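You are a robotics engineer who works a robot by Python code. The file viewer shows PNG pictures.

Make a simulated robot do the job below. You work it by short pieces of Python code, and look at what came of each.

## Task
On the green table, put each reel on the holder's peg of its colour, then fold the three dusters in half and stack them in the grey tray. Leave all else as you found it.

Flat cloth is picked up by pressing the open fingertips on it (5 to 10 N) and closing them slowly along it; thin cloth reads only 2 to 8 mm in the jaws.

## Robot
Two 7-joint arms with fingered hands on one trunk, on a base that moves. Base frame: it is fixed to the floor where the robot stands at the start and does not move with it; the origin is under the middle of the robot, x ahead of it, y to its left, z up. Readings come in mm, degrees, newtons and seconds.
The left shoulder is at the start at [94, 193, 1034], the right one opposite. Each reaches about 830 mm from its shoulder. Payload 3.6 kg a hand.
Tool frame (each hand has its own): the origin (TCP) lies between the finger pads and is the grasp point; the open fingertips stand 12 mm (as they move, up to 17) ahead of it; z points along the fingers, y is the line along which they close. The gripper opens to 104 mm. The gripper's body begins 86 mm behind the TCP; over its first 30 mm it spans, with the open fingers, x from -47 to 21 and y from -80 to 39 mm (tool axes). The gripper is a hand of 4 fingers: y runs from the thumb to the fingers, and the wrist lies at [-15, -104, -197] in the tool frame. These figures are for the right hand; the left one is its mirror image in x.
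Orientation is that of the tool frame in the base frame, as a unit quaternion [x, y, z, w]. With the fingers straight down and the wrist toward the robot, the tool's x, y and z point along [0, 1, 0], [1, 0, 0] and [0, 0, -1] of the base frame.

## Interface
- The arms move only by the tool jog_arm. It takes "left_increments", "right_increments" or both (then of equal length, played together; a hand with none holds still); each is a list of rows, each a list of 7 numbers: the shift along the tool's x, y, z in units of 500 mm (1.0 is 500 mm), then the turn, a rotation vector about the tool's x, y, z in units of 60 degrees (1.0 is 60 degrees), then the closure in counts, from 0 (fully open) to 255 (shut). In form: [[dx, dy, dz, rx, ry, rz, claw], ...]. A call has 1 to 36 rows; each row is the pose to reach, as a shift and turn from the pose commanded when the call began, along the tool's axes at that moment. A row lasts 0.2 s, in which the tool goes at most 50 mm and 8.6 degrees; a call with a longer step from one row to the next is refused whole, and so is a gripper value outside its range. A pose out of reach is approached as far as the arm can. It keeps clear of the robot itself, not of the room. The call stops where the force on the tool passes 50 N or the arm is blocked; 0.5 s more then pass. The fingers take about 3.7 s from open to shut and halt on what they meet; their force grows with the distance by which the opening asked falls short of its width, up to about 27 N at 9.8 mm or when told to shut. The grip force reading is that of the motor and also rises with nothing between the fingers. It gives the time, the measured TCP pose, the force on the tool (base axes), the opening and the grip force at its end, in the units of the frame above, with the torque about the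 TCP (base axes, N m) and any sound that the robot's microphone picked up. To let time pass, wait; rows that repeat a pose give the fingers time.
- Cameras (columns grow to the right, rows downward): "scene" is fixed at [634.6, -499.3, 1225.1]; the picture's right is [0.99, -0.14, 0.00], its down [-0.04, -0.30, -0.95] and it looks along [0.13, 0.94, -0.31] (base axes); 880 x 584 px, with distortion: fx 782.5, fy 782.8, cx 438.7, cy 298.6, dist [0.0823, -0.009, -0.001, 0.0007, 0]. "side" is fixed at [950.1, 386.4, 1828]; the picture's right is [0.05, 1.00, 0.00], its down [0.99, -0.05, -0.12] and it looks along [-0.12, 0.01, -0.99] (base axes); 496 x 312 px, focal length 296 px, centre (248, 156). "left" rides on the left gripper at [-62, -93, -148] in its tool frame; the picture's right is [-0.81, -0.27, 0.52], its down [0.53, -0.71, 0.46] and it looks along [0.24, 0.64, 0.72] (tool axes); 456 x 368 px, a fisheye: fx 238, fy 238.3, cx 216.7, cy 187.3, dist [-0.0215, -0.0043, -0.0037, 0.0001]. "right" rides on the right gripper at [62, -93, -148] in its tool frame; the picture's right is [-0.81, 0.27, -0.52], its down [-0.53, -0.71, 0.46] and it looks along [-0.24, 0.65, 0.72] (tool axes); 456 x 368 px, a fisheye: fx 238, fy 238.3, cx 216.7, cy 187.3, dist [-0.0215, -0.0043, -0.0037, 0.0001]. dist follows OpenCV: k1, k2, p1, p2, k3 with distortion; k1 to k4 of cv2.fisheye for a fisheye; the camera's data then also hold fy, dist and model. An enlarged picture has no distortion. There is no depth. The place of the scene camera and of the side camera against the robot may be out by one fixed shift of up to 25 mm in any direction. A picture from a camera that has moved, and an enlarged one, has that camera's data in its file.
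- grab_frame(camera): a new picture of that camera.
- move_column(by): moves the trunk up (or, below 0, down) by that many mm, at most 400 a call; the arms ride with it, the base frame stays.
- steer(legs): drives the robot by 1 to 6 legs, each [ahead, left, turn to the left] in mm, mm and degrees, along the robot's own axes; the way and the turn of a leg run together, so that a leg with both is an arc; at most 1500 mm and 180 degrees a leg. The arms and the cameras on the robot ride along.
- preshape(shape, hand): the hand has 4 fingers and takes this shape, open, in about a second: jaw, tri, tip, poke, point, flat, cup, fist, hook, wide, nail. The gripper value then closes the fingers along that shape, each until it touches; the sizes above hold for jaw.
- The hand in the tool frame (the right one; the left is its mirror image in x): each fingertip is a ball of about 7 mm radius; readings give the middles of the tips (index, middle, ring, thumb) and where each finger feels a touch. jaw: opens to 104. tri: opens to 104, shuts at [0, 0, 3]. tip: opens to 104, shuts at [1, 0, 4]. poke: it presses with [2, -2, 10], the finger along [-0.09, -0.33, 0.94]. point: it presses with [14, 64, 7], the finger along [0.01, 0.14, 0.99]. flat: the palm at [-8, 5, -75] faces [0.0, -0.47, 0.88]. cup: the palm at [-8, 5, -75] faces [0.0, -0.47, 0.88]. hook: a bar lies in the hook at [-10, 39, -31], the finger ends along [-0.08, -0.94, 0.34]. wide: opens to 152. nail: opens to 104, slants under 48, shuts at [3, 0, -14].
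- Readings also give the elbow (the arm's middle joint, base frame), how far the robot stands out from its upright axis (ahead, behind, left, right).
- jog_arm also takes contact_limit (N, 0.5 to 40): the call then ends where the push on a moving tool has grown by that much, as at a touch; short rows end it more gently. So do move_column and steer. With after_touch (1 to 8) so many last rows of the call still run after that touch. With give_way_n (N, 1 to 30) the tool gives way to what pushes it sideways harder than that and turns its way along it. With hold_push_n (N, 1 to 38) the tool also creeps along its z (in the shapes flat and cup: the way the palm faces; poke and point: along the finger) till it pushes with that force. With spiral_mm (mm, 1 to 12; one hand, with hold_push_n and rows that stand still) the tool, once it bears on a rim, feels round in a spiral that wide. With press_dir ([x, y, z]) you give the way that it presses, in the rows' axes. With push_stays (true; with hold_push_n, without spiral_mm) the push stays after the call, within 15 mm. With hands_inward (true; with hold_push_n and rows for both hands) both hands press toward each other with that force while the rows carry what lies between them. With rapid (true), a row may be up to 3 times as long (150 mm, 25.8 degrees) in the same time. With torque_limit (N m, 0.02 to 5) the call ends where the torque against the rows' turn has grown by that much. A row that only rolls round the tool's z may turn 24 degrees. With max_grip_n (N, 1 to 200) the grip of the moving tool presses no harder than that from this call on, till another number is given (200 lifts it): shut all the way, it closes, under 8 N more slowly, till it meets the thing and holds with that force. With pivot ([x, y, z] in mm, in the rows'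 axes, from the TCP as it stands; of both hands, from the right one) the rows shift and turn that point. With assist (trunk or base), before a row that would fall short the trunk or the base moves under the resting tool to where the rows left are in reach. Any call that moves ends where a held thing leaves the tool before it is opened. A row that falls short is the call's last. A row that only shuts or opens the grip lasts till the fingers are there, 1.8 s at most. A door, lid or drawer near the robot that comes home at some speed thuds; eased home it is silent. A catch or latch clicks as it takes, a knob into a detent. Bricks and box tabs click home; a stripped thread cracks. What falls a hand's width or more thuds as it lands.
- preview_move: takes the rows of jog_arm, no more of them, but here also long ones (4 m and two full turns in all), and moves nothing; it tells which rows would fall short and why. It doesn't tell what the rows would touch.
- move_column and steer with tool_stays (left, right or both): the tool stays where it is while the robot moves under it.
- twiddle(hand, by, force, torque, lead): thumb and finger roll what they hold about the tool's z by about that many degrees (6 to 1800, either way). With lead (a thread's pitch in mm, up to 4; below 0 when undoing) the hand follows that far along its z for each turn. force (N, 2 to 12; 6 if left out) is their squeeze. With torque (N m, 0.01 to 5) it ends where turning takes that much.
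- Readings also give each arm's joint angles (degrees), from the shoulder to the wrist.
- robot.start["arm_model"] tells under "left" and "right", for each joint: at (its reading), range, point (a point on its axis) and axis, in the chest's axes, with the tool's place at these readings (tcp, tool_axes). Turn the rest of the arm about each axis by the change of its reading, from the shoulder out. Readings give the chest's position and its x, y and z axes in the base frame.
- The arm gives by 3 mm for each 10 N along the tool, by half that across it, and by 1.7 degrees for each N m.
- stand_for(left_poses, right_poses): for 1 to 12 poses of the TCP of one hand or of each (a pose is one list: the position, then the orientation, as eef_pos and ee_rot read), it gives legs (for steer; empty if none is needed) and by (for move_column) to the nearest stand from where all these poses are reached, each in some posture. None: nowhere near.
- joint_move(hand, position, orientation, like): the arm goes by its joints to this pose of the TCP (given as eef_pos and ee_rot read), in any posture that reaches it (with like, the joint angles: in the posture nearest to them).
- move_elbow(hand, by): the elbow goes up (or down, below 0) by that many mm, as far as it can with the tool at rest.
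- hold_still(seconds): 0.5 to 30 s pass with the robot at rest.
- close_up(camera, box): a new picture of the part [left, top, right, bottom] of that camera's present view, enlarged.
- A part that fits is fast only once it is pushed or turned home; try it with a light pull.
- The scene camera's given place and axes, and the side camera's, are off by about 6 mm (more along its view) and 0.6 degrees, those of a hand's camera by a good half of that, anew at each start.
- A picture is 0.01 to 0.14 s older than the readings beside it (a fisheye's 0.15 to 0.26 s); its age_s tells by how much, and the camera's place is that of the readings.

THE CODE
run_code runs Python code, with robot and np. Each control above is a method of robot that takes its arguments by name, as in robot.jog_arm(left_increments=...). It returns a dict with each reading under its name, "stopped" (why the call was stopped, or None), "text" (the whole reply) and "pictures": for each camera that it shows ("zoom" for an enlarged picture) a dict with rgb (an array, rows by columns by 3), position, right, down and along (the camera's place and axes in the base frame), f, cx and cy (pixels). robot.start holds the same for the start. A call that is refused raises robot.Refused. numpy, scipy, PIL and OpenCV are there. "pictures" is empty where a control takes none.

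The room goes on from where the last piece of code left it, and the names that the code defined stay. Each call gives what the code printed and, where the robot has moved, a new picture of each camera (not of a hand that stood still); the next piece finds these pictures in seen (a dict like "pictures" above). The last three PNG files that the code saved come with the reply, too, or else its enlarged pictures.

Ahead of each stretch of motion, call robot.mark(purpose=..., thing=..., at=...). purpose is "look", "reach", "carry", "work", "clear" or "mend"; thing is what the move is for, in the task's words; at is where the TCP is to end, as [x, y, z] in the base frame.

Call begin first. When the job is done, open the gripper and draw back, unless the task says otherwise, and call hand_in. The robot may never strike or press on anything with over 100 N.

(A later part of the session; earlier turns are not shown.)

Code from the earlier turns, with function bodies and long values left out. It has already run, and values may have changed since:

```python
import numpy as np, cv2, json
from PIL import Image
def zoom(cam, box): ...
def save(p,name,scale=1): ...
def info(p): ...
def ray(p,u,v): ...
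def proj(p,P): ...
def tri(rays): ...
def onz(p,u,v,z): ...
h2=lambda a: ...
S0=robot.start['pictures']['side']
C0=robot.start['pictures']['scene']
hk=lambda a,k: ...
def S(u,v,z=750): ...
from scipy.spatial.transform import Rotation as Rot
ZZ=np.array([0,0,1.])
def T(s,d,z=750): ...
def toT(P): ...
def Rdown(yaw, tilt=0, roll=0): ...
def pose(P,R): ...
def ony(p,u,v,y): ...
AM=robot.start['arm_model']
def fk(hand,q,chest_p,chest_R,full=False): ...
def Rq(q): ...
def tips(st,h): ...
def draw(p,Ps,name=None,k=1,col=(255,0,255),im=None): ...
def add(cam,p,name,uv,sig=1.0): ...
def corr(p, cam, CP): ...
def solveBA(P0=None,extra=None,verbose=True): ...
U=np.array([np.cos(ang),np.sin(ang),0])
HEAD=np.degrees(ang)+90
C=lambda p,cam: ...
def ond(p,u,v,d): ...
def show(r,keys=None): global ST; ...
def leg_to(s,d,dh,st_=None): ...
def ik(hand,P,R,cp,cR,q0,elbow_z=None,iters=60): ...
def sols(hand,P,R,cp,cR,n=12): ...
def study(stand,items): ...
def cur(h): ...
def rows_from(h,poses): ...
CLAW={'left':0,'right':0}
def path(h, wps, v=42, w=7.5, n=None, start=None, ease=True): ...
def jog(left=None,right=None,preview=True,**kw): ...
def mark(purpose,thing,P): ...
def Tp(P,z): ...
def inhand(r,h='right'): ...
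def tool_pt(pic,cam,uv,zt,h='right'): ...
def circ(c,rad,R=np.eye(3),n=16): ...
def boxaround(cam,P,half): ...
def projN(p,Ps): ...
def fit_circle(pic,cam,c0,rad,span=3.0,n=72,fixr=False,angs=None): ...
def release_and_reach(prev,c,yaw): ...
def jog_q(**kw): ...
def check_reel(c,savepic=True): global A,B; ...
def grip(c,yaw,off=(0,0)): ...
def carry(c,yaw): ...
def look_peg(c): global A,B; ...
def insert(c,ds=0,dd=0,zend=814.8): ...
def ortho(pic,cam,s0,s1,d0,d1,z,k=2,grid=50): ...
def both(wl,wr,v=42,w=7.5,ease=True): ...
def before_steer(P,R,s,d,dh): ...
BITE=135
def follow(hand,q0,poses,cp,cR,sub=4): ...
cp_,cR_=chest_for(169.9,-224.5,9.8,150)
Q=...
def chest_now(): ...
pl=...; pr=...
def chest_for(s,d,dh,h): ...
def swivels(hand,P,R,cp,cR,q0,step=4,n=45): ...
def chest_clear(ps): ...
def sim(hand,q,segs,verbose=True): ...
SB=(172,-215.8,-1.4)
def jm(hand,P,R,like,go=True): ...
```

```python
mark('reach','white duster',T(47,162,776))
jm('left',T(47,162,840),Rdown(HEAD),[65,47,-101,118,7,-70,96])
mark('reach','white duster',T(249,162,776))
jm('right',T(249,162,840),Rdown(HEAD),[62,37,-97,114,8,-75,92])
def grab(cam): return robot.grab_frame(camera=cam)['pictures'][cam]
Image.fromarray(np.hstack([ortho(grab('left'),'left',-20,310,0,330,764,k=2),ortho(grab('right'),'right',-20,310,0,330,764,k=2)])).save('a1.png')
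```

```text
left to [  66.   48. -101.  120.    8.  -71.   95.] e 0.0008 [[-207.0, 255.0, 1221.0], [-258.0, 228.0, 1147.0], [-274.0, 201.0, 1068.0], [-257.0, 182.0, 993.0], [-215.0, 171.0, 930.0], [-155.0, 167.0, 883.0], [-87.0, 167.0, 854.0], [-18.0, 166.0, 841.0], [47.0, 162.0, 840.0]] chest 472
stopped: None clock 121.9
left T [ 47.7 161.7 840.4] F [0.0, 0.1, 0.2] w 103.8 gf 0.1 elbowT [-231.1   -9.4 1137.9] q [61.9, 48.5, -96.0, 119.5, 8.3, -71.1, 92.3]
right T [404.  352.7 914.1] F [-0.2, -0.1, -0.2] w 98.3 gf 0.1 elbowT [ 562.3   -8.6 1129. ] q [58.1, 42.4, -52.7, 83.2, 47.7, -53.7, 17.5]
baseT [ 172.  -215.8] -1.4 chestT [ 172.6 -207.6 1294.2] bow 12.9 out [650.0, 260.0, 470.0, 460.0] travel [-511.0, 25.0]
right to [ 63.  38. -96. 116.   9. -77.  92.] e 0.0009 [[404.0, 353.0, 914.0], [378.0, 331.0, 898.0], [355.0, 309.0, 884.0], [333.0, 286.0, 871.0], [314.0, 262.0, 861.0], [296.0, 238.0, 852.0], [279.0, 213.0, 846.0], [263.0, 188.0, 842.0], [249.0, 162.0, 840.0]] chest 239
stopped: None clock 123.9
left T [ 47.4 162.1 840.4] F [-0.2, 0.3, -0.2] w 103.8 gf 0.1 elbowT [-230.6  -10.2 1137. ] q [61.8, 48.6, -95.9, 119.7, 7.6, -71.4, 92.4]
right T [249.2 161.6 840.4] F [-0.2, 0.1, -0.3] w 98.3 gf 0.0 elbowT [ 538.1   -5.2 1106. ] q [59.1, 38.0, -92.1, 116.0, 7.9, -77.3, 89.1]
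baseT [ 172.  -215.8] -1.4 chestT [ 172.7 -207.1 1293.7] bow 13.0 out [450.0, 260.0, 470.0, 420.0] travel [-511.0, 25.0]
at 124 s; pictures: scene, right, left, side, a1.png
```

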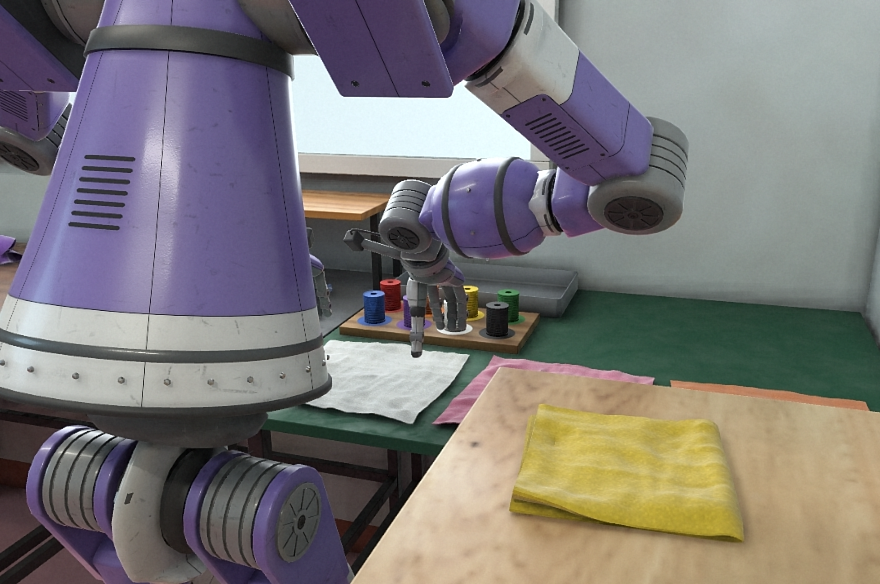

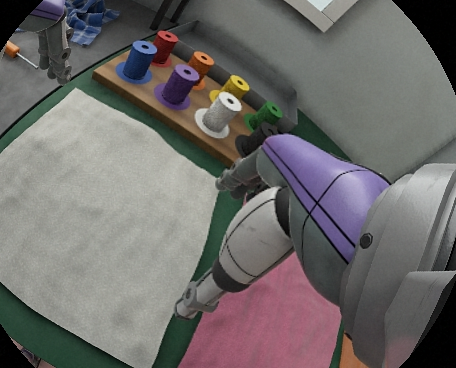

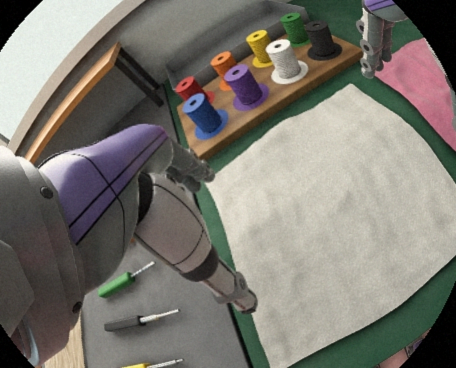

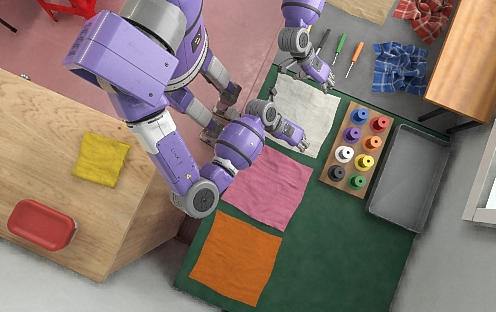

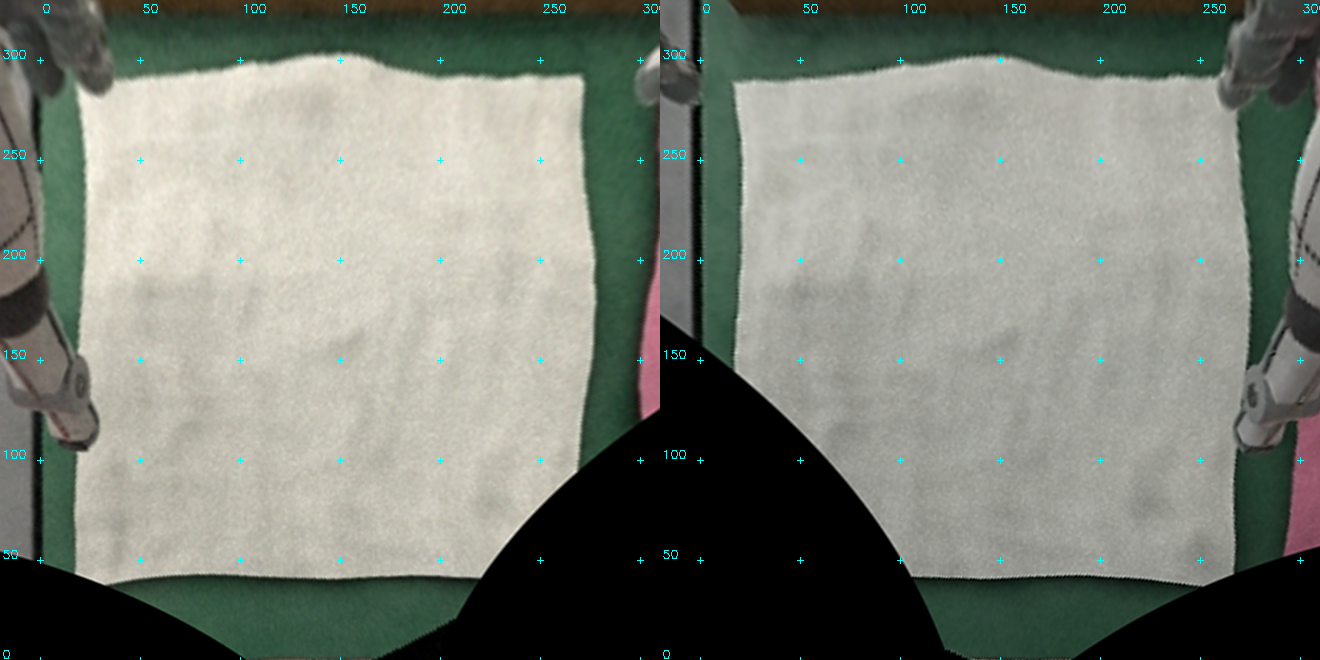

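```python
def tipinfo():
    for h in ('left','right'):
        print(h,'tips',ST[h+'_fingertips'],'touch',ST.get(h+'_touch'),'tq',ST[h+'_wrist_torque'],'meanF',ST.get(h+'_mean force'))
RH=Rdown(HEAD)
GL,GR=T(47,163.5,784),T(249,163.5,784)
pl=path('left',[(GL,RH,BITE)],n=10); pr=path('right',[(GR,RH,BITE)],n=10)
jog_q(left=pl,right=pr,max_grip_n=200); tipinfo()
mark('work','white duster',T(249,163.5,775))
def still(h,n,c=None):
    P,R=cur(h); return [(P,R,CLAW[h] if c is None else c)]*n
r=jog_q(left=still('left',7),right=still('right',7),hold_push_n=7,push_stays=True,preview=False); tipinfo()
A=zoom('right',[120,150,280,330]); B=zoom('scene',[370,300,490,400])
save(A,'a1.png',1.6); save(B,'a2.png')
```

```text
left T [ 46.8 163.5 783.7] F [0.0, -0.1, 0.1] w 49.3 gf 0.0 elb [-215.  -12. 1115.] stop: None []
right T [248.7 163.4 783.8] F [-0.1, 0.0, -0.3] w 45.0 gf 0.0 elb [ 523.  -16. 1083.] stop: None []
left tips [[-6.9, 34.6, 4.0], [10.6, 31.2, 3.7], [26.6, 31.7, 0.3], [0.1, -28.1, 2.7]] touch None tq [0.01, 0.01, 0.02] meanF None
right tips [[5.8, 28.1, 2.5], [-11.3, 29.6, 3.4], [-27.7, 32.2, 0.0], [-0.2, -27.4, 2.5]] touch None tq [0.01, -0.02, -0.01] meanF None
left T [ 47.  164.  772.3] F [-1.0, 0.2, 8.4] w 49.3 gf 0.1 elb [-210.  -15. 1108.] stop: None []
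right T [249.1 164.3 772.2] F [0.1, -1.6, 8.5] w 49.6 gf 0.1 elb [ 519.  -19. 1079.] stop: None []
left tips [[-6.0, 31.3, 4.2], [11.0, 31.0, 2.3], [26.6, 31.7, 0.3], [0.2, -32.1, 4.0]] touch None tq [0.25, -0.03, 0.06] meanF [-0.25, -0.01, 3.51]
right tips [[6.0, 31.0, 3.8], [-11.1, 31.3, 2.4], [-27.7, 32.2, 0.0], [-0.3, -32.6, 2.9]] touch None tq [-0.01, -0.07, -0.04] meanF [-0.01, -0.66, 3.84]
at 128 s; pictures: scene, right, left, side, a1.png, a2.png
```

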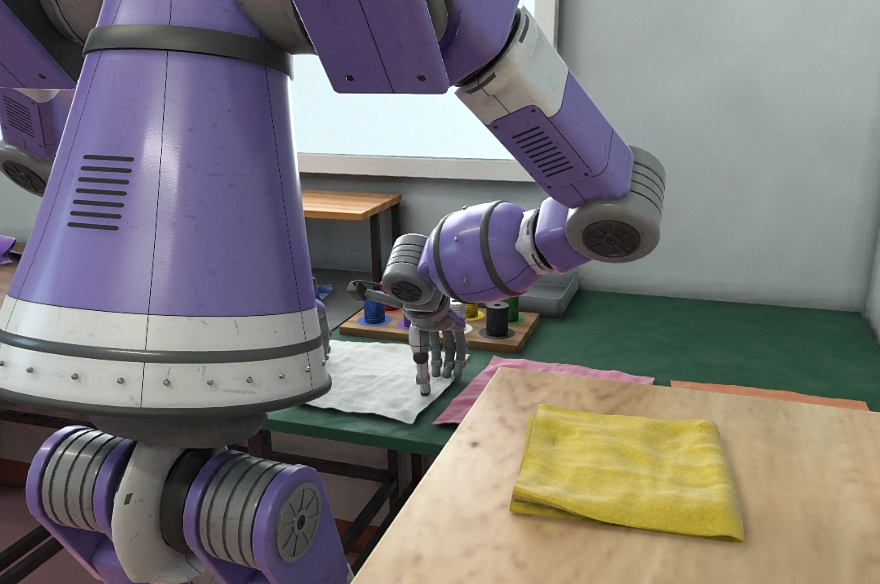

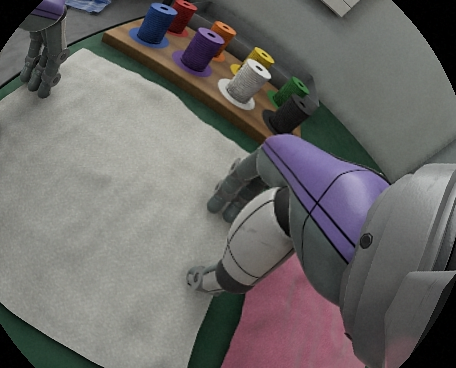

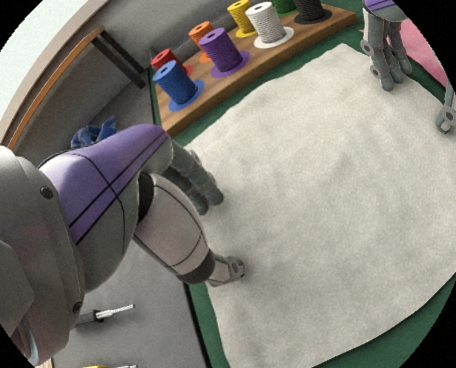

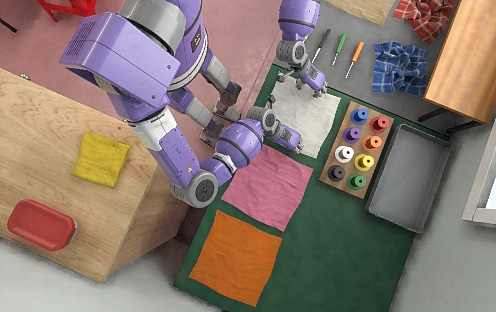

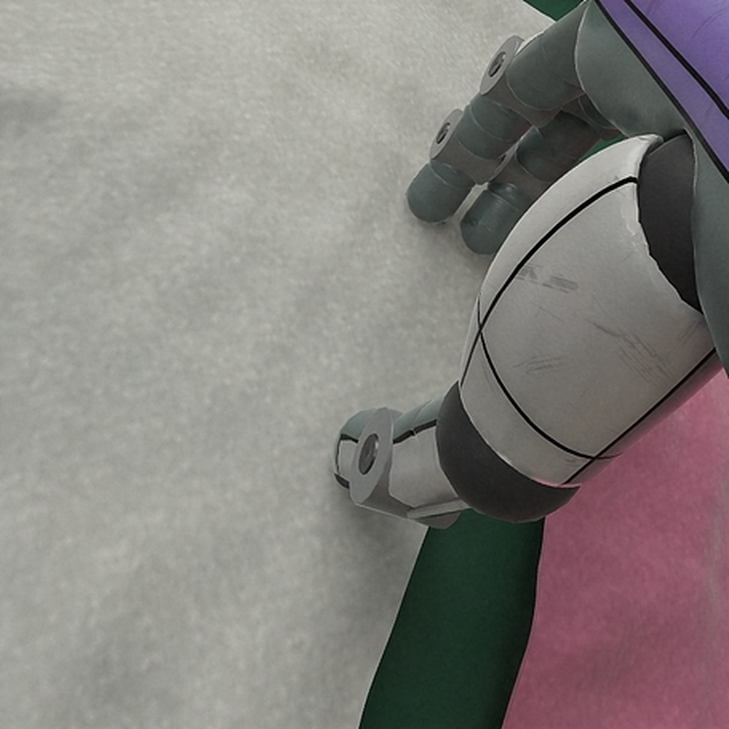

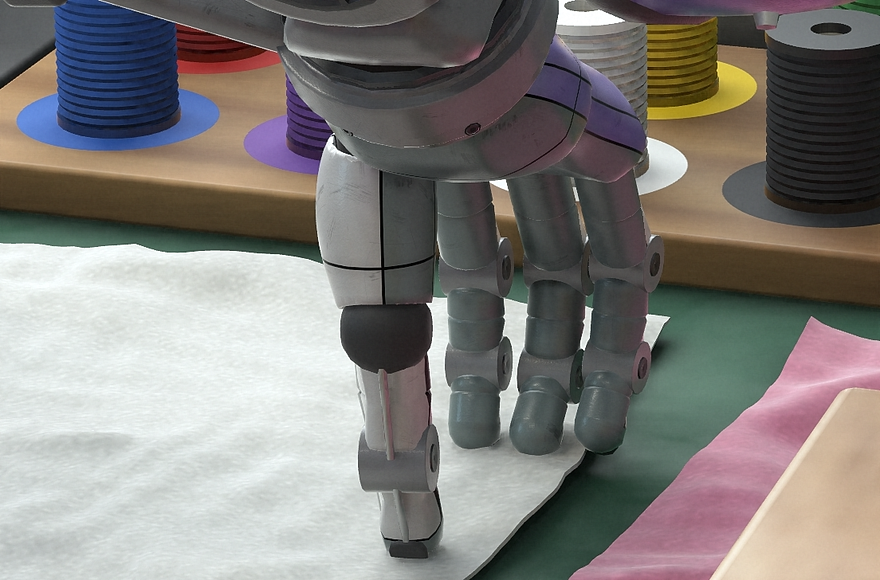

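```python
def tilt_of(h):
    P,R=cur(h); return np.degrees(np.arcsin(R[2,1])),np.degrees(np.arcsin(R[2,0]))
def bal(h):
    P,R=cur(h); tq=np.array(ST[h+'_wrist_torque']); return round(float(-(tq@R[:,0])),3)
print(tilt_of('left'),tilt_of('right'),bal('left'),bal('right'))
rv=np.degrees(Rot.from_matrix(Rdown(HEAD).T@Rdown(HEAD,1.0)).as_rotvec()); print(rv)
def rowsZ(n,c,tilt=0,dz=0): return [[0,0,dz/500,float(rv[0]*tilt/60),0,0,c]]*n
def raw(**kw):
    global ST
    r=robot.jog_arm(**kw); ST=r
    for h in ('left','right'):
        if h+'_increments' in kw:
            CLAW[h]=kw[h+'_increments'][-1][6]
            print(h,'T',toT(r[h+'_eef_pos']),'F',r[h+'_ft_force'],'w',r[h+'_gripper_width'],'gf',r[h+'_gripper_force'],'bal',bal(h),'tilt',np.round(tilt_of(h),1),'stop:',r['stopped'])
    return r
r=raw(left_increments=rowsZ(3,BITE,1.0),right_increments=rowsZ(3,BITE,0),hold_push_n=7,push_stays=True); tipinfo()
```

```text
(np.float64(0.2494420153281331), np.float64(-0.05829458522882751)) (np.float64(0.13826087779029725), np.float64(-0.08460735146296589)) 0.237 0.023
[-1.  0. -0.]
left T [ 47.4 163.9 772.9] F [0.6, -0.6, 6.4] w 48.4 gf 0.2 bal -0.005 tilt [ 0.9 -0. ] stop: None
right T [249.1 164.  772.8] F [-0.2, -2.2, 7.8] w 49.0 gf 0.1 bal 0.009 tilt [ 0.  -0.1] stop: None
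left tips [[-6.0, 32.2, 3.6], [11.1, 30.7, 3.8], [26.6, 31.7, 0.3], [0.2, -32.1, 4.0]] touch None tq [0.02, 0.05, 0.03] meanF [0.62, -0.71, 7.24]
right tips [[6.1, 32.9, 3.7], [-11.3, 30.5, 4.3], [-27.7, 32.2, 0.0], [-0.3, -32.7, 3.8]] touch None tq [-0.03, -0.08, -0.02] meanF [-0.61, -1.48, 7.41]
at 129 s; pictures: scene, side
```

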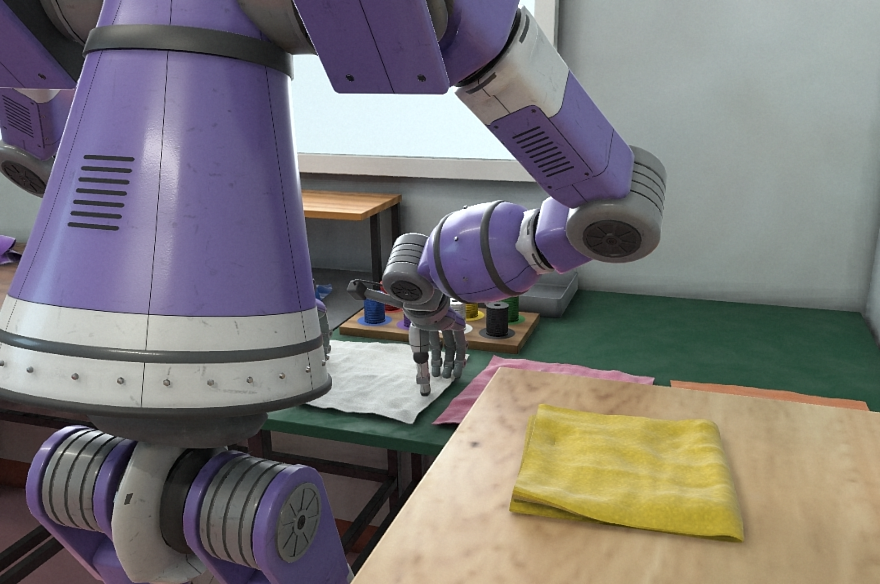

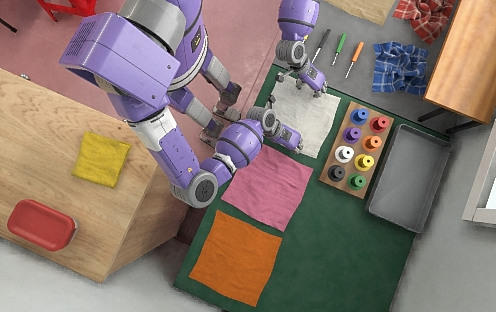

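```python
cl=[[0,0,0,0,0,0,float(c)] for c in list(np.linspace(BITE,255,11)[1:])+[255,255]]
r=raw(left_increments=cl,right_increments=cl,hold_push_n=7); tipinfo(); print(r['clock'])
A=zoom('right',[0,0,300,330]); B=zoom('scene',[320,300,490,430]); D=zoom('left',[150,20,456,340])
save(A,'a1.png',1.8); save(B,'a2.png'); save(D,'a3.png',1.8)
```

```text
left T [ 45.3 163.9 771.3] F [-4.5, 2.1, 9.7] w 5.9 gf 26.6 bal 0.054 tilt [1.  0.1] stop: None
right T [249.6 165.6 771.4] F [3.5, -1.7, 9.6] w 9.0 gf 27.0 bal 0.165 tilt [0.3 0.1] stop: None
left tips [[-8.7, 9.3, 2.9], [10.5, 8.0, 1.6], [26.9, 6.8, 1.2], [-2.0, -3.1, 0.8]] touch [[-6.1, 9.4, 10.5], None, None, None] tq [0.02, -0.08, 0.07] meanF [0.45, 0.75, 6.76]
right tips [[8.3, 10.4, 3.2], [-10.4, 11.9, 2.4], [-28.4, 8.6, -0.6], [1.4, -4.7, -0.3]] touch None tq [0.15, -0.07, -0.03] meanF [0.81, 1.54, 6.71]
135.1
at 135 s; pictures: scene, right, left, side, a1.png, a2.png, a3.png
```

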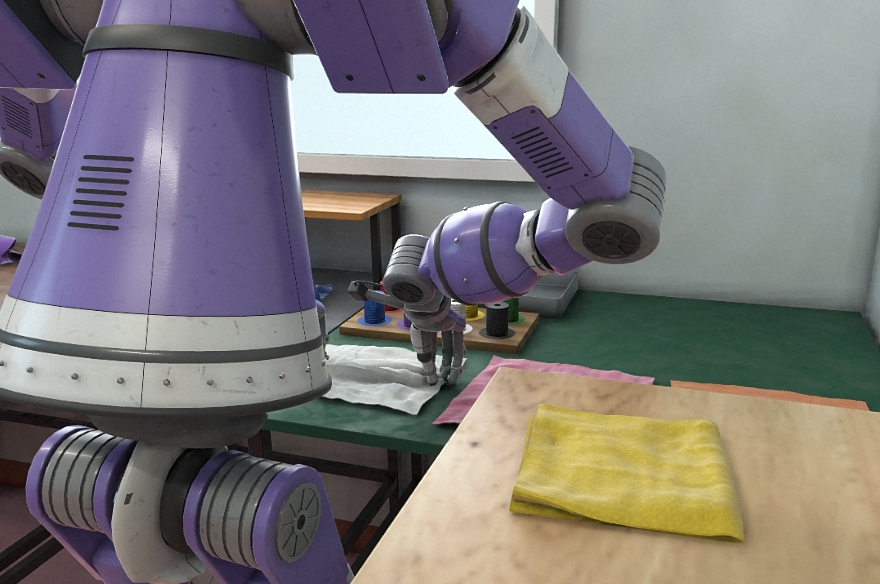

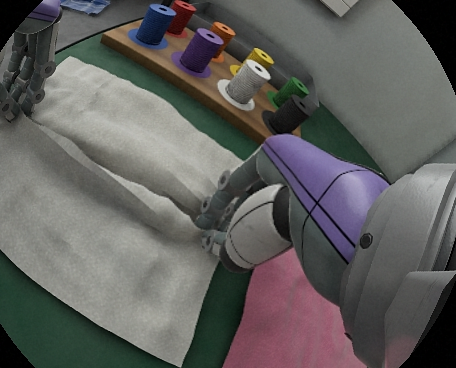

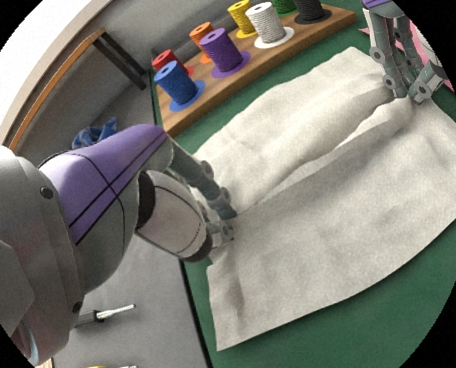

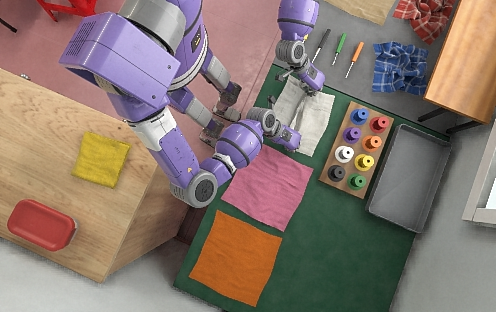

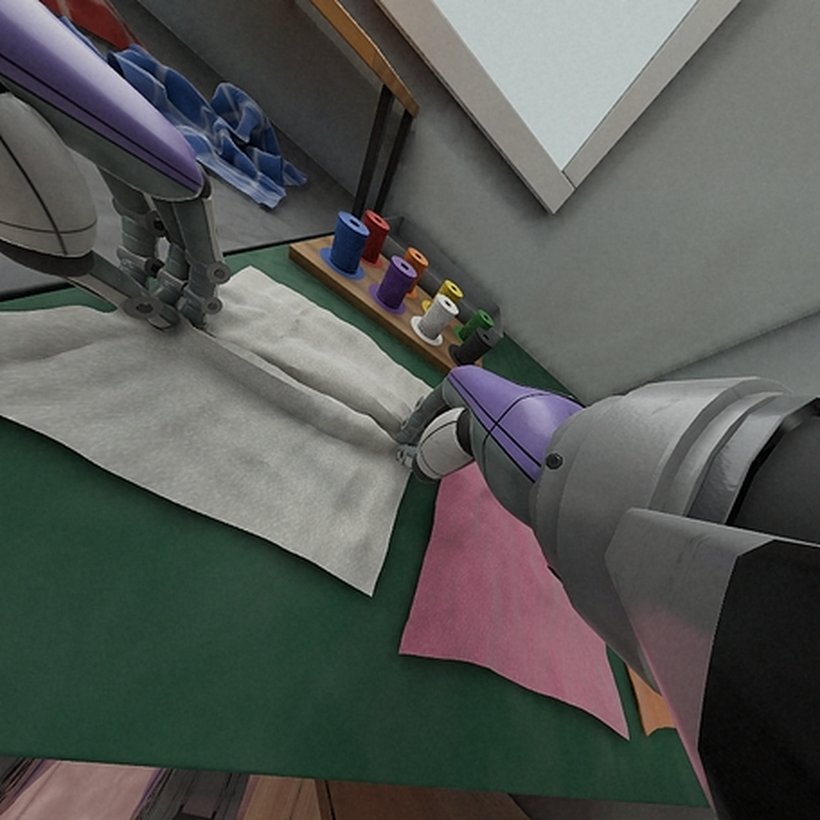

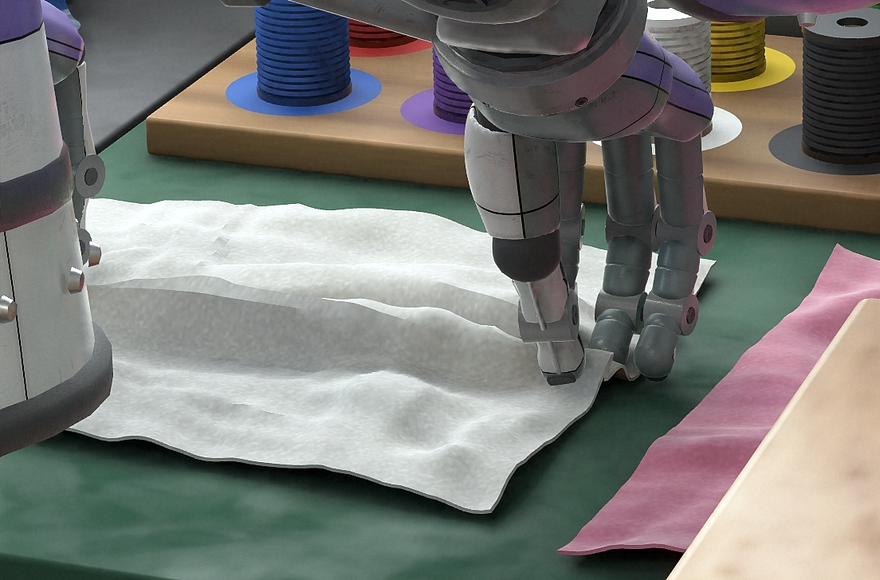

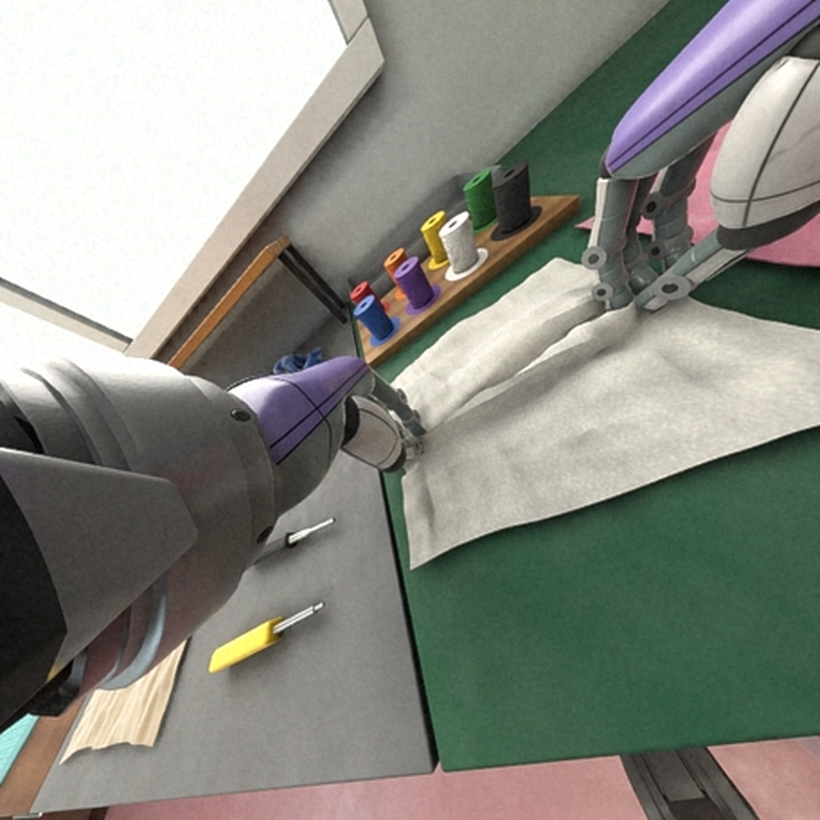

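```python
A=zoom('right',[0,50,70,150]); D=zoom('left',[370,40,456,140])
Image.fromarray(np.hstack([A['rgb'],D['rgb']])).save('a3.png')
mark('work','white duster',T(249,170,905))
PL0,_=cur('left'); PR0,_=cur('right')
zs=[779,787,797,811,829,850,872,892,906,912]
pl=[(Tp(T(46.5,164+(z-772)*.05),z),RH,255) for z in zs]; pr=[(Tp(T(250,164.5+(z-772)*.05),z),RH,255) for z in zs]
jog_q(left=pl,right=pr); tipinfo()
B=zoom('scene',[310,260,490,420]); save(B,'a2.png')
A=grab('right'); D=grab('left'); save(np.hstack([D['rgb'],A['rgb']]),'a1.png',1.6)
```

```text
left T [ 48.2 170.9 908.8] F [1.7, -1.2, 0.0] w 0.3 gf 27.4 elb [-242.   -3. 1164.] stop: None []
right T [249.  170.4 908. ] F [-2.0, 0.6, -0.6] w 5.0 gf 26.7 elb [ 547.    5. 1126.] stop: None []
left tips [[-8.4, 8.6, 5.7], [10.8, 4.8, 1.6], [26.7, 2.4, 0.9], [-3.4, -3.4, 0.8]] touch None tq [0.04, -0.01, 0.01] meanF None
right tips [[4.7, 9.8, 3.5], [-11.4, 12.0, 2.9], [-28.7, 4.2, 0.1], [-4.1, -0.7, -0.3]] touch None tq [0.06, -0.04, -0.02] meanF None
at 139 s; pictures: scene, right, left, side, a3.png, a2.png, a1.png
```

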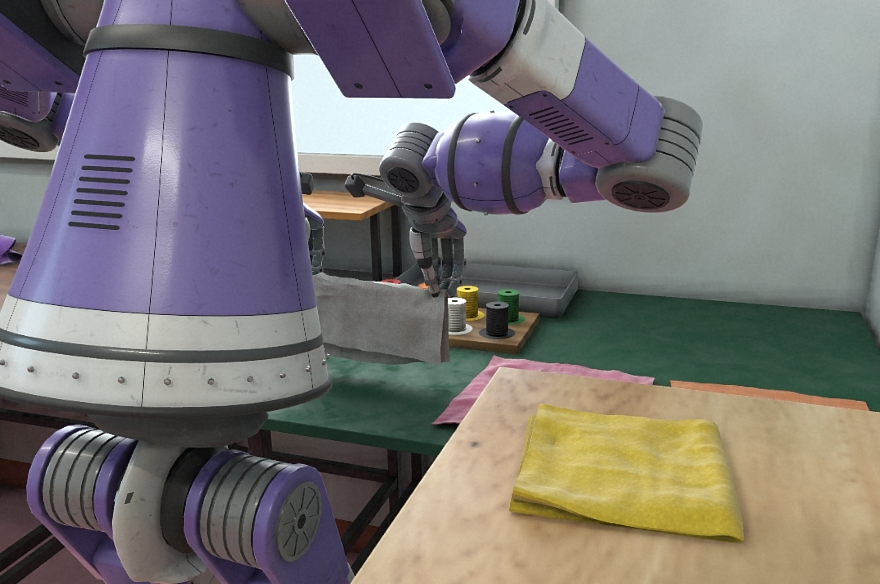

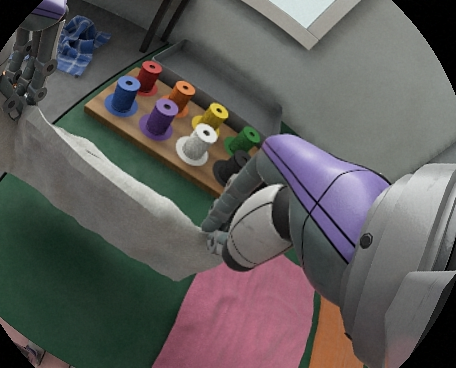

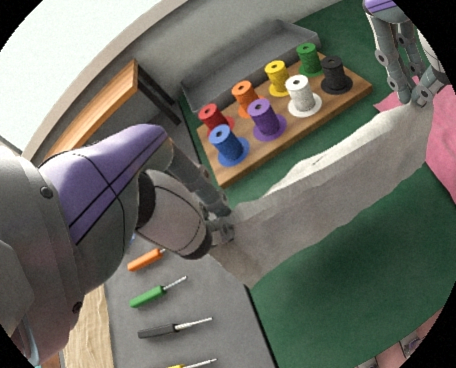

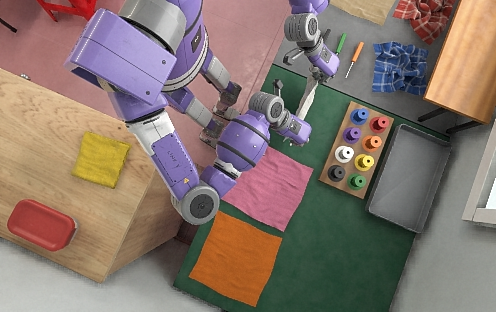

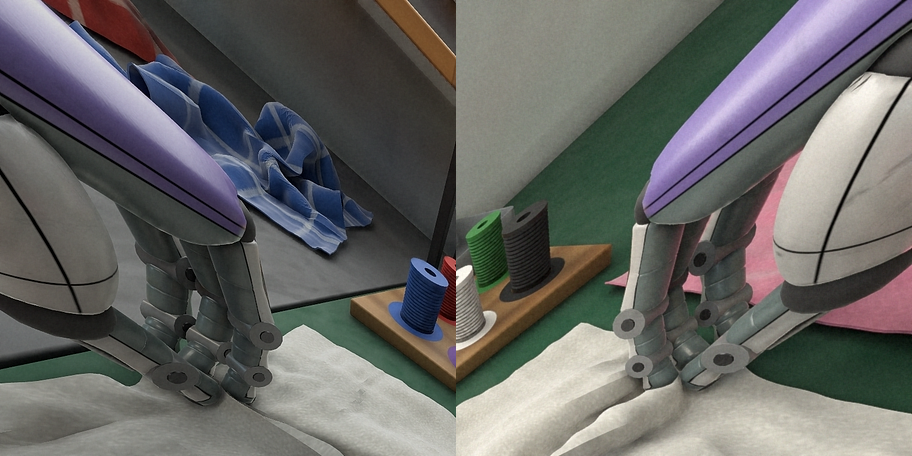

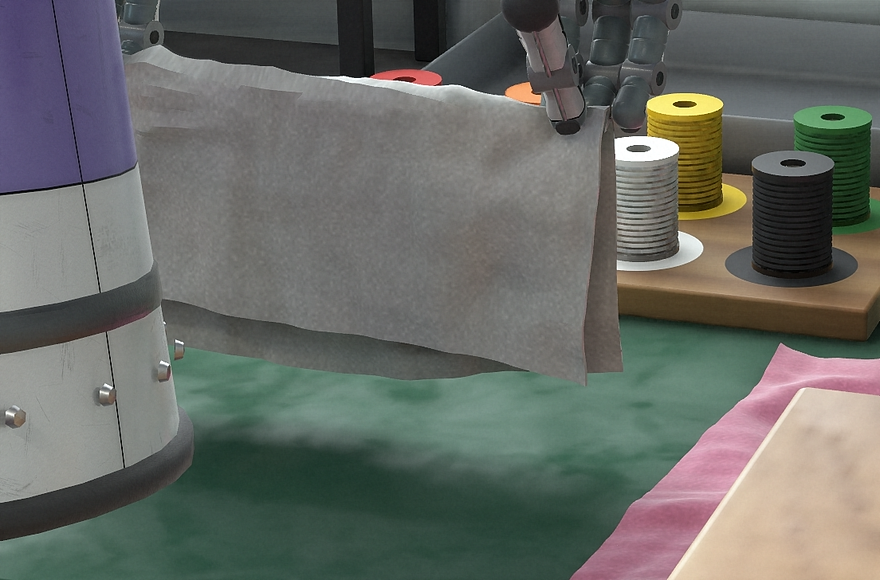

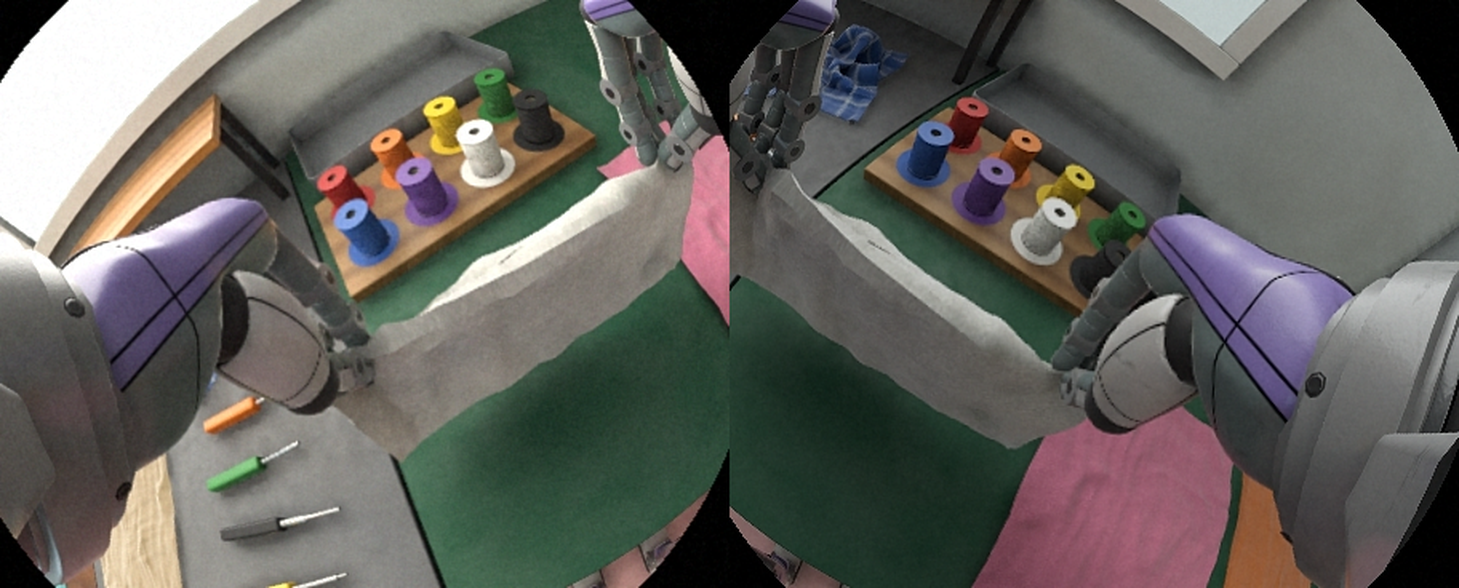

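```python
def rect(pic,cam,P00,ex,ey,W_,H_,k=2,lab=None):
    p=C(pic,cam); X,Y=np.meshgrid(np.arange(0,W_,1/k),np.arange(0,H_,1/k))
    W=P00+X[...,None]*ex+Y[...,None]*ey-p['position']
    x,y,w=W@p['right'],W@p['down'],W@p['along']; fx=p['f']; fy=p.get('fy',fx)
    if p.get('model')=='fisheye':
        r=np.hypot(x,y); t=np.arctan2(r,w); kk=p['dist']; t2=t*t; td=t*(1+kk[0]*t2+kk[1]*t2**2+kk[2]*t2**3+kk[3]*t2**4); td[t>1.3]=1e3; u=fx*x*td/r+p['cx']; v=fy*y*td/r+p['cy']
    else:
        u=fx*x/w+p['cx']; v=fy*y/w+p['cy']
    im=cv2.remap(np.ascontiguousarray(pic['rgb']).astype(np.uint8),u.astype(np.float32),v.astype(np.float32),cv2.INTER_CUBIC)
    for x in range(0,W_,20):
        for y in range(0,H_,20): cv2.drawMarker(im,(int(x*k),int(y*k)),(0,255,255),cv2.MARKER_CROSS,5,1)
    if lab:
        for x in range(0,W_,20): cv2.putText(im,str(lab[0]+lab[1]*x),(int(x*k)+2,12),0,.35,(0,255,255),1)
        for y in range(20,H_,20): cv2.putText(im,str(lab[2]+lab[3]*y),(2,int(y*k)-2),0,.35,(0,255,255),1)
    return im
ims=[rect(p,c,T(0,170,940),U,-ZZ,300,180,2.5,(0,1,940,-1)) for p,c in ((B,'scene'),(D,'left'),(A,'right'))]
Image.fromarray(np.vstack(ims)).save('a1.png')
# thumb profile of the right hand, seen by the left camera, in the tool's y-z plane
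P,R=cur('right'); Dz=zoom('left',[360,0,456,130])
Image.fromarray(rect(Dz,'left',P+R@[0,60,-100],-R[:,1],R[:,2],160,140,4,(60,-1,-100,1))).save('a2.png')
Image.fromarray(ortho(zoom('side',[270,50,350,170]),'side',0,300,100,240,905,k=3,grid=20)).save('a3.png')
```

```text
at 139 s; pictures: a1.png, a2.png, a3.png
```

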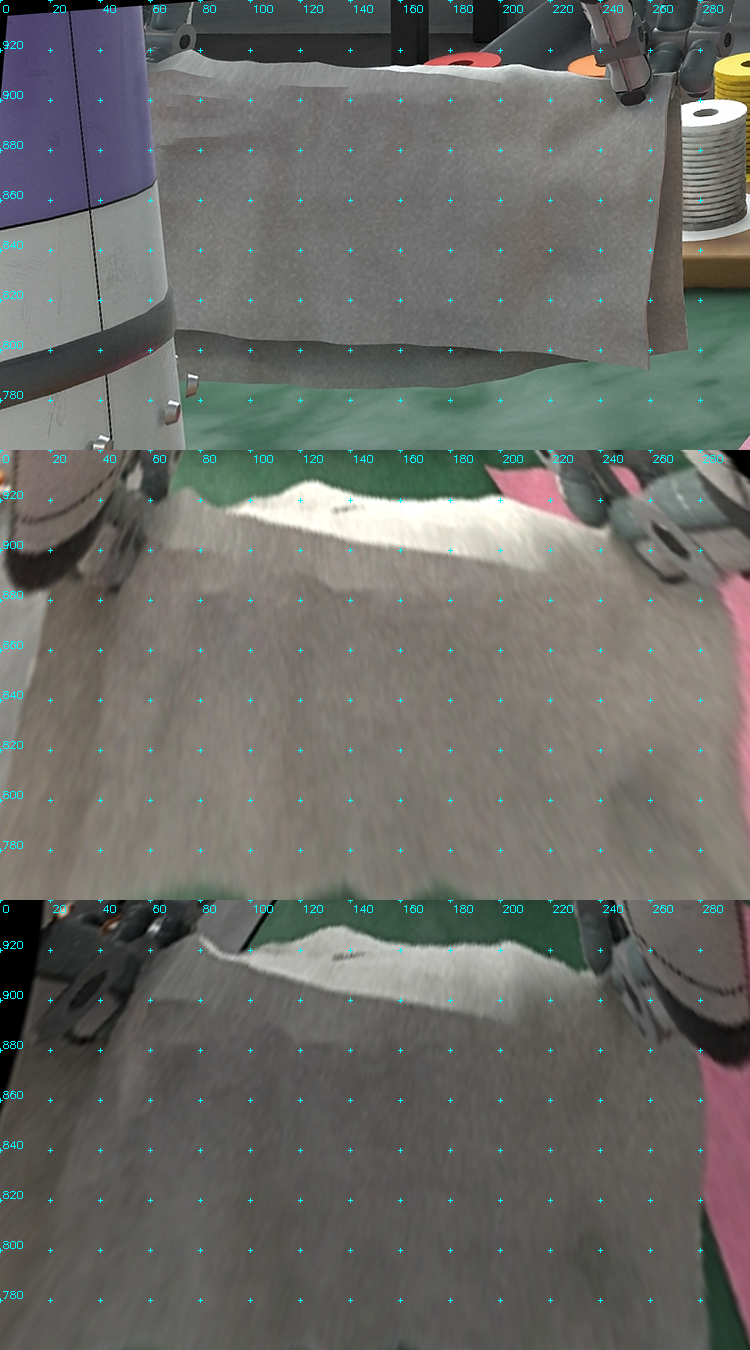

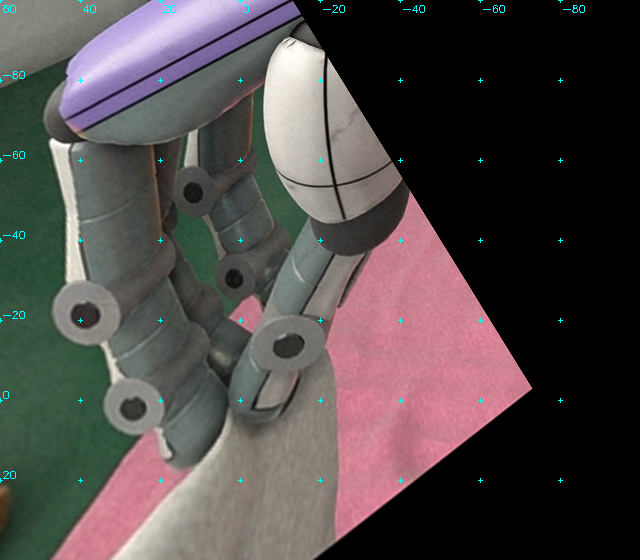

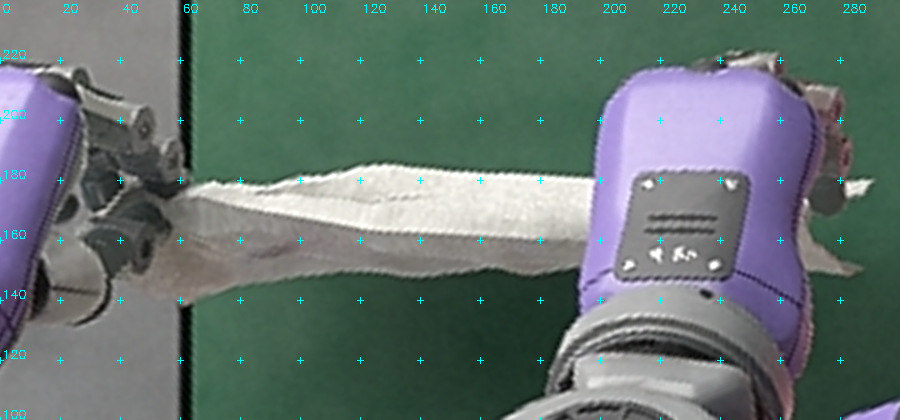

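```python
mark('carry','white duster',T(301,560,785))
SL,SR=101,301
pl,pr=both([(T(55,235,965),Rdown(HEAD,4),255),(T(SL,430,985),Rdown(HEAD,15),255)],[(T(255,235,965),Rdown(HEAD,4),255),(T(SR,430,985),Rdown(HEAD,15),255)],v=32)
print(len(pl)); jog_q(left=pl,right=pr)
r=robot.move_column(by=-310,tool_stays='both'); show(r)
```

```text
11
left T [101.2 430.4 985. ] F [1.9, -1.1, -0.3] w 0.3 gf 27.2 elb [-131.   92. 1191.] stop: None []
right T [301.8 430.5 986.1] F [-2.0, 0.7, 0.0] w 5.0 gf 27.5 elb [ 508.   63. 1177.] stop: None []
stopped: None clock 146.7
left T [101.5 429.7 985.9] F [1.4, -0.8, -0.4] w 0.3 gf 27.0 elbowT [-147.3  182.8 1005. ] q [132.5, 30.1, -61.5, 100.2, 49.4, -96.3, 58.0]
right T [301.3 429.4 986.6] F [-1.2, 0.5, 0.1] w 5.0 gf 27.0 elbowT [525.1 161.  989. ] q [128.8, 33.7, -56.0, 100.9, 49.3, -95.5, 51.2]
baseT [ 172.  -215.8] -1.4 chestT [ 174.3 -120.8  987.8] bow 39.2 out [690.0, 300.0, 400.0, 420.0] travel [-201.0, 335.0]
at 147 s; pictures: scene, right, left, side
```

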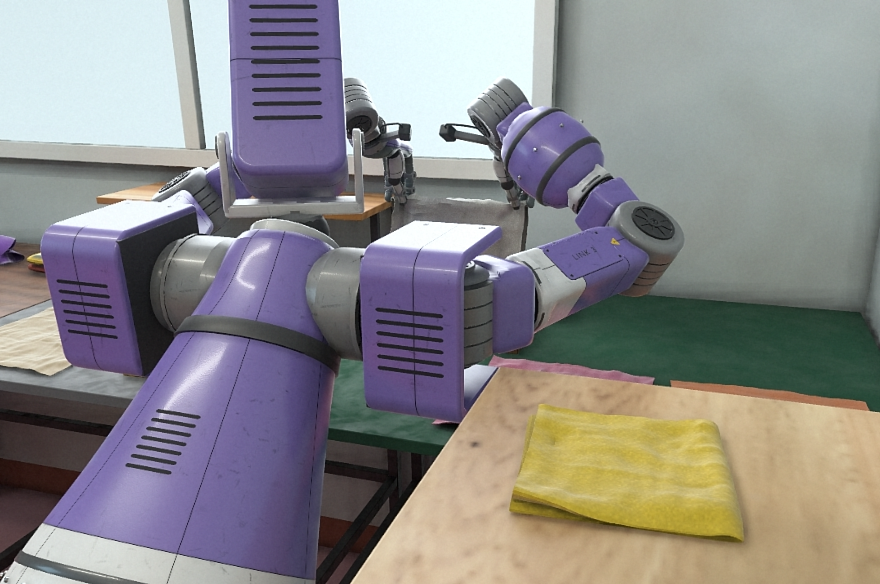

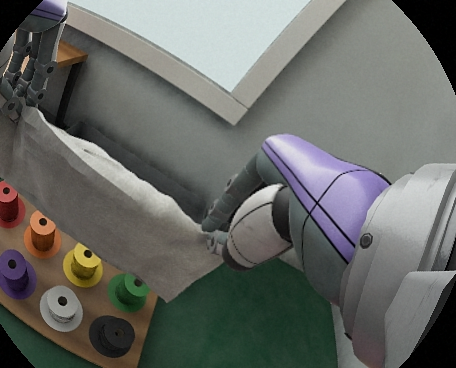

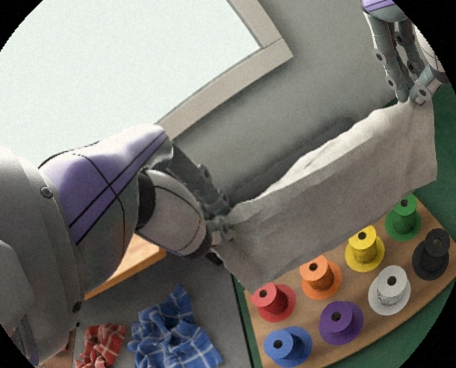

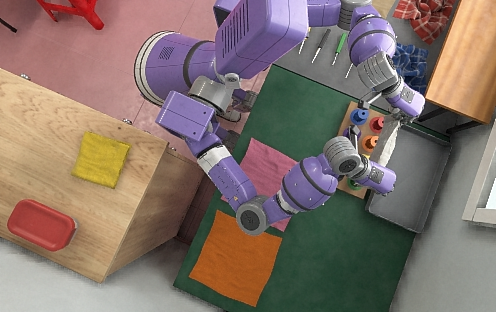

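```python
def pair(d,z,tilt,c=255,sl=None,sr=None,yaw=0):
    return (T(sl or SL,d,z),Rdown(HEAD-yaw,tilt),c),(T(sr or SR,d,z),Rdown(HEAD+yaw,tilt),c)
def both2(ws,**k): return both([w[0] for w in ws],[w[1] for w in ws],**k)
def pv(pl,pr): print(robot.preview_move(left_increments=rows_from('left',pl),right_increments=rows_from('right',pr))['text'].split('\nleft fingertips')[0])
pl,pr=both2([pair(570,962,32),pair(683,905,42)],v=28)
pl2,pr2=both2([pair(570,962,32),pair(683,905,42),pair(680,884,42),pair(640,848,32),pair(590,800,14),pair(556,784,3)],v=28)
pv(pl2,pr2)
for h,pp in (('left',pl2),('right',pr2)):
    for o in follow(h,ST[h+'_joint angles'],pp,*chest_now())[1::3]: print(h,o[0].round(),toT(o[2][3]).round(),toT(o[2][5]).round(),round(o[1],3))
print('sill',toT(ond(C(C0,'scene'),551,181,700)),toT(ond(C(C0,'scene'),551,181,680)))
P,e=tri([ray(C(C0,'scene'),551,181),ray(C(S0,'side'),463,220)]); print(toT(P),e)
```

```text
every row is in reach
left [131.  29. -63.  96.  43. -89.  56.] [-142.  185.  998.] [  86.  303. 1132.] 0.0
left [128.  26. -67.  84.  32. -73.  55.] [-125.  193.  980.] [  86.  358. 1088.] 0.001
left [126.  19. -69.  66.  22. -55.  56.] [-90. 203. 966.] [  86.  420. 1042.] 0.001
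left [123.   9. -70.  40.  13. -35.  59.] [-32. 211. 953.] [ 86. 473. 980.] 0.0
left [119.  16. -71.  56.  22. -48.  56.] [-71. 204. 930.] [ 86. 446. 960.] 0.001
left [119.  17. -70.  58.  40. -63.  45.] [-75. 203. 931.] [ 86. 441. 969.] 0.001
right [127.  33. -58.  96.  43. -88.  49.] [520. 164. 982.] [ 315.  302. 1132.] 0.0
right [124.  29. -60.  85.  33. -71.  48.] [501. 174. 963.] [ 316.  358. 1089.] 0.001
right [122.  22. -62.  66.  24. -52.  47.] [464. 188. 952.] [ 316.  420. 1042.] 0.001
right [121.  11. -63.  39.  16. -31.  50.] [406. 200. 945.] [316. 473. 981.] 0.0
right [116.  18. -64.  56.  23. -45.  47.] [444. 189. 919.] [316. 446. 960.] 0.001
right [117.  19. -64.  58.  41. -62.  38.] [450. 188. 921.] [316. 441. 969.] 0.001
sill [310.5 700.  982.2] [314.4 680.  985.5]
[308.1 699.4 982.4] [2.5, 2.5]
at 147 s; pictures: scene, side
```

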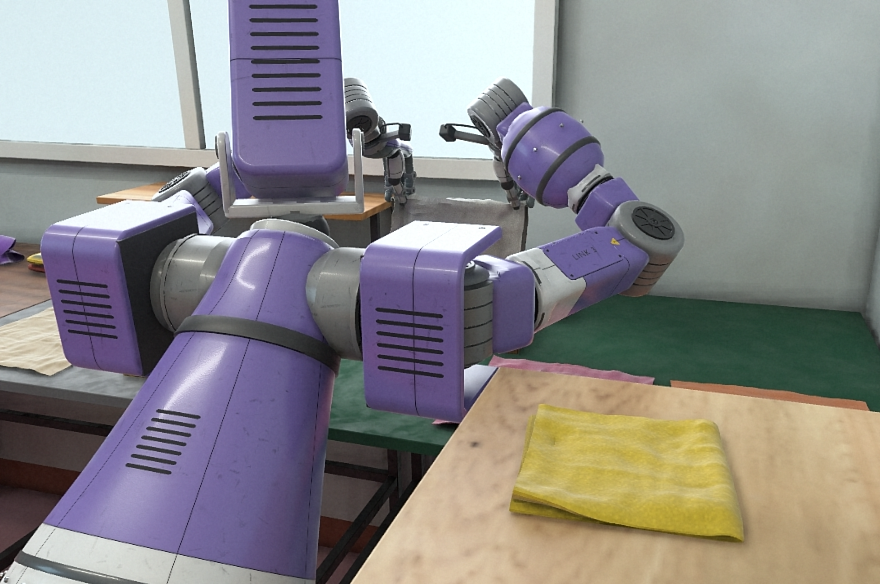

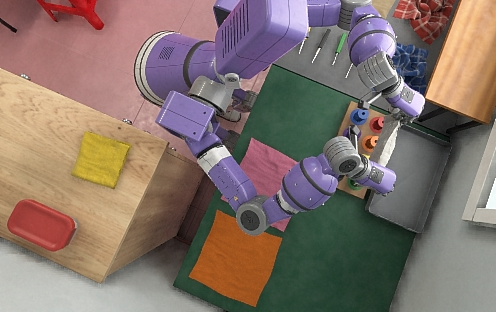

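```python
pl,pr=both2([pair(560,960,30),pair(648,916,40),pair(679,897,42)],v=26)
jog_q(left=pl,right=pr)
def views(k=1.6):
    global A,D,E
    A=grab('right'); D=grab('left'); save(np.hstack([D['rgb'],A['rgb']]),'a1.png',k)
    E=zoom('side',[355,105,470,245]); save(E,'a2.png',2.2)
views()
```

```text
left T [100.3 679.3 895.4] F [2.1, -1.2, -0.8] w 0.3 gf 26.6 elb [-40. 210. 942.] stop: None []
right T [300.2 679.2 895.6] F [-0.8, 0.6, 0.8] w 4.7 gf 26.7 elb [411. 199. 934.] stop: None []
at 150 s; pictures: scene, right, left, side, a1.png, a2.png
```

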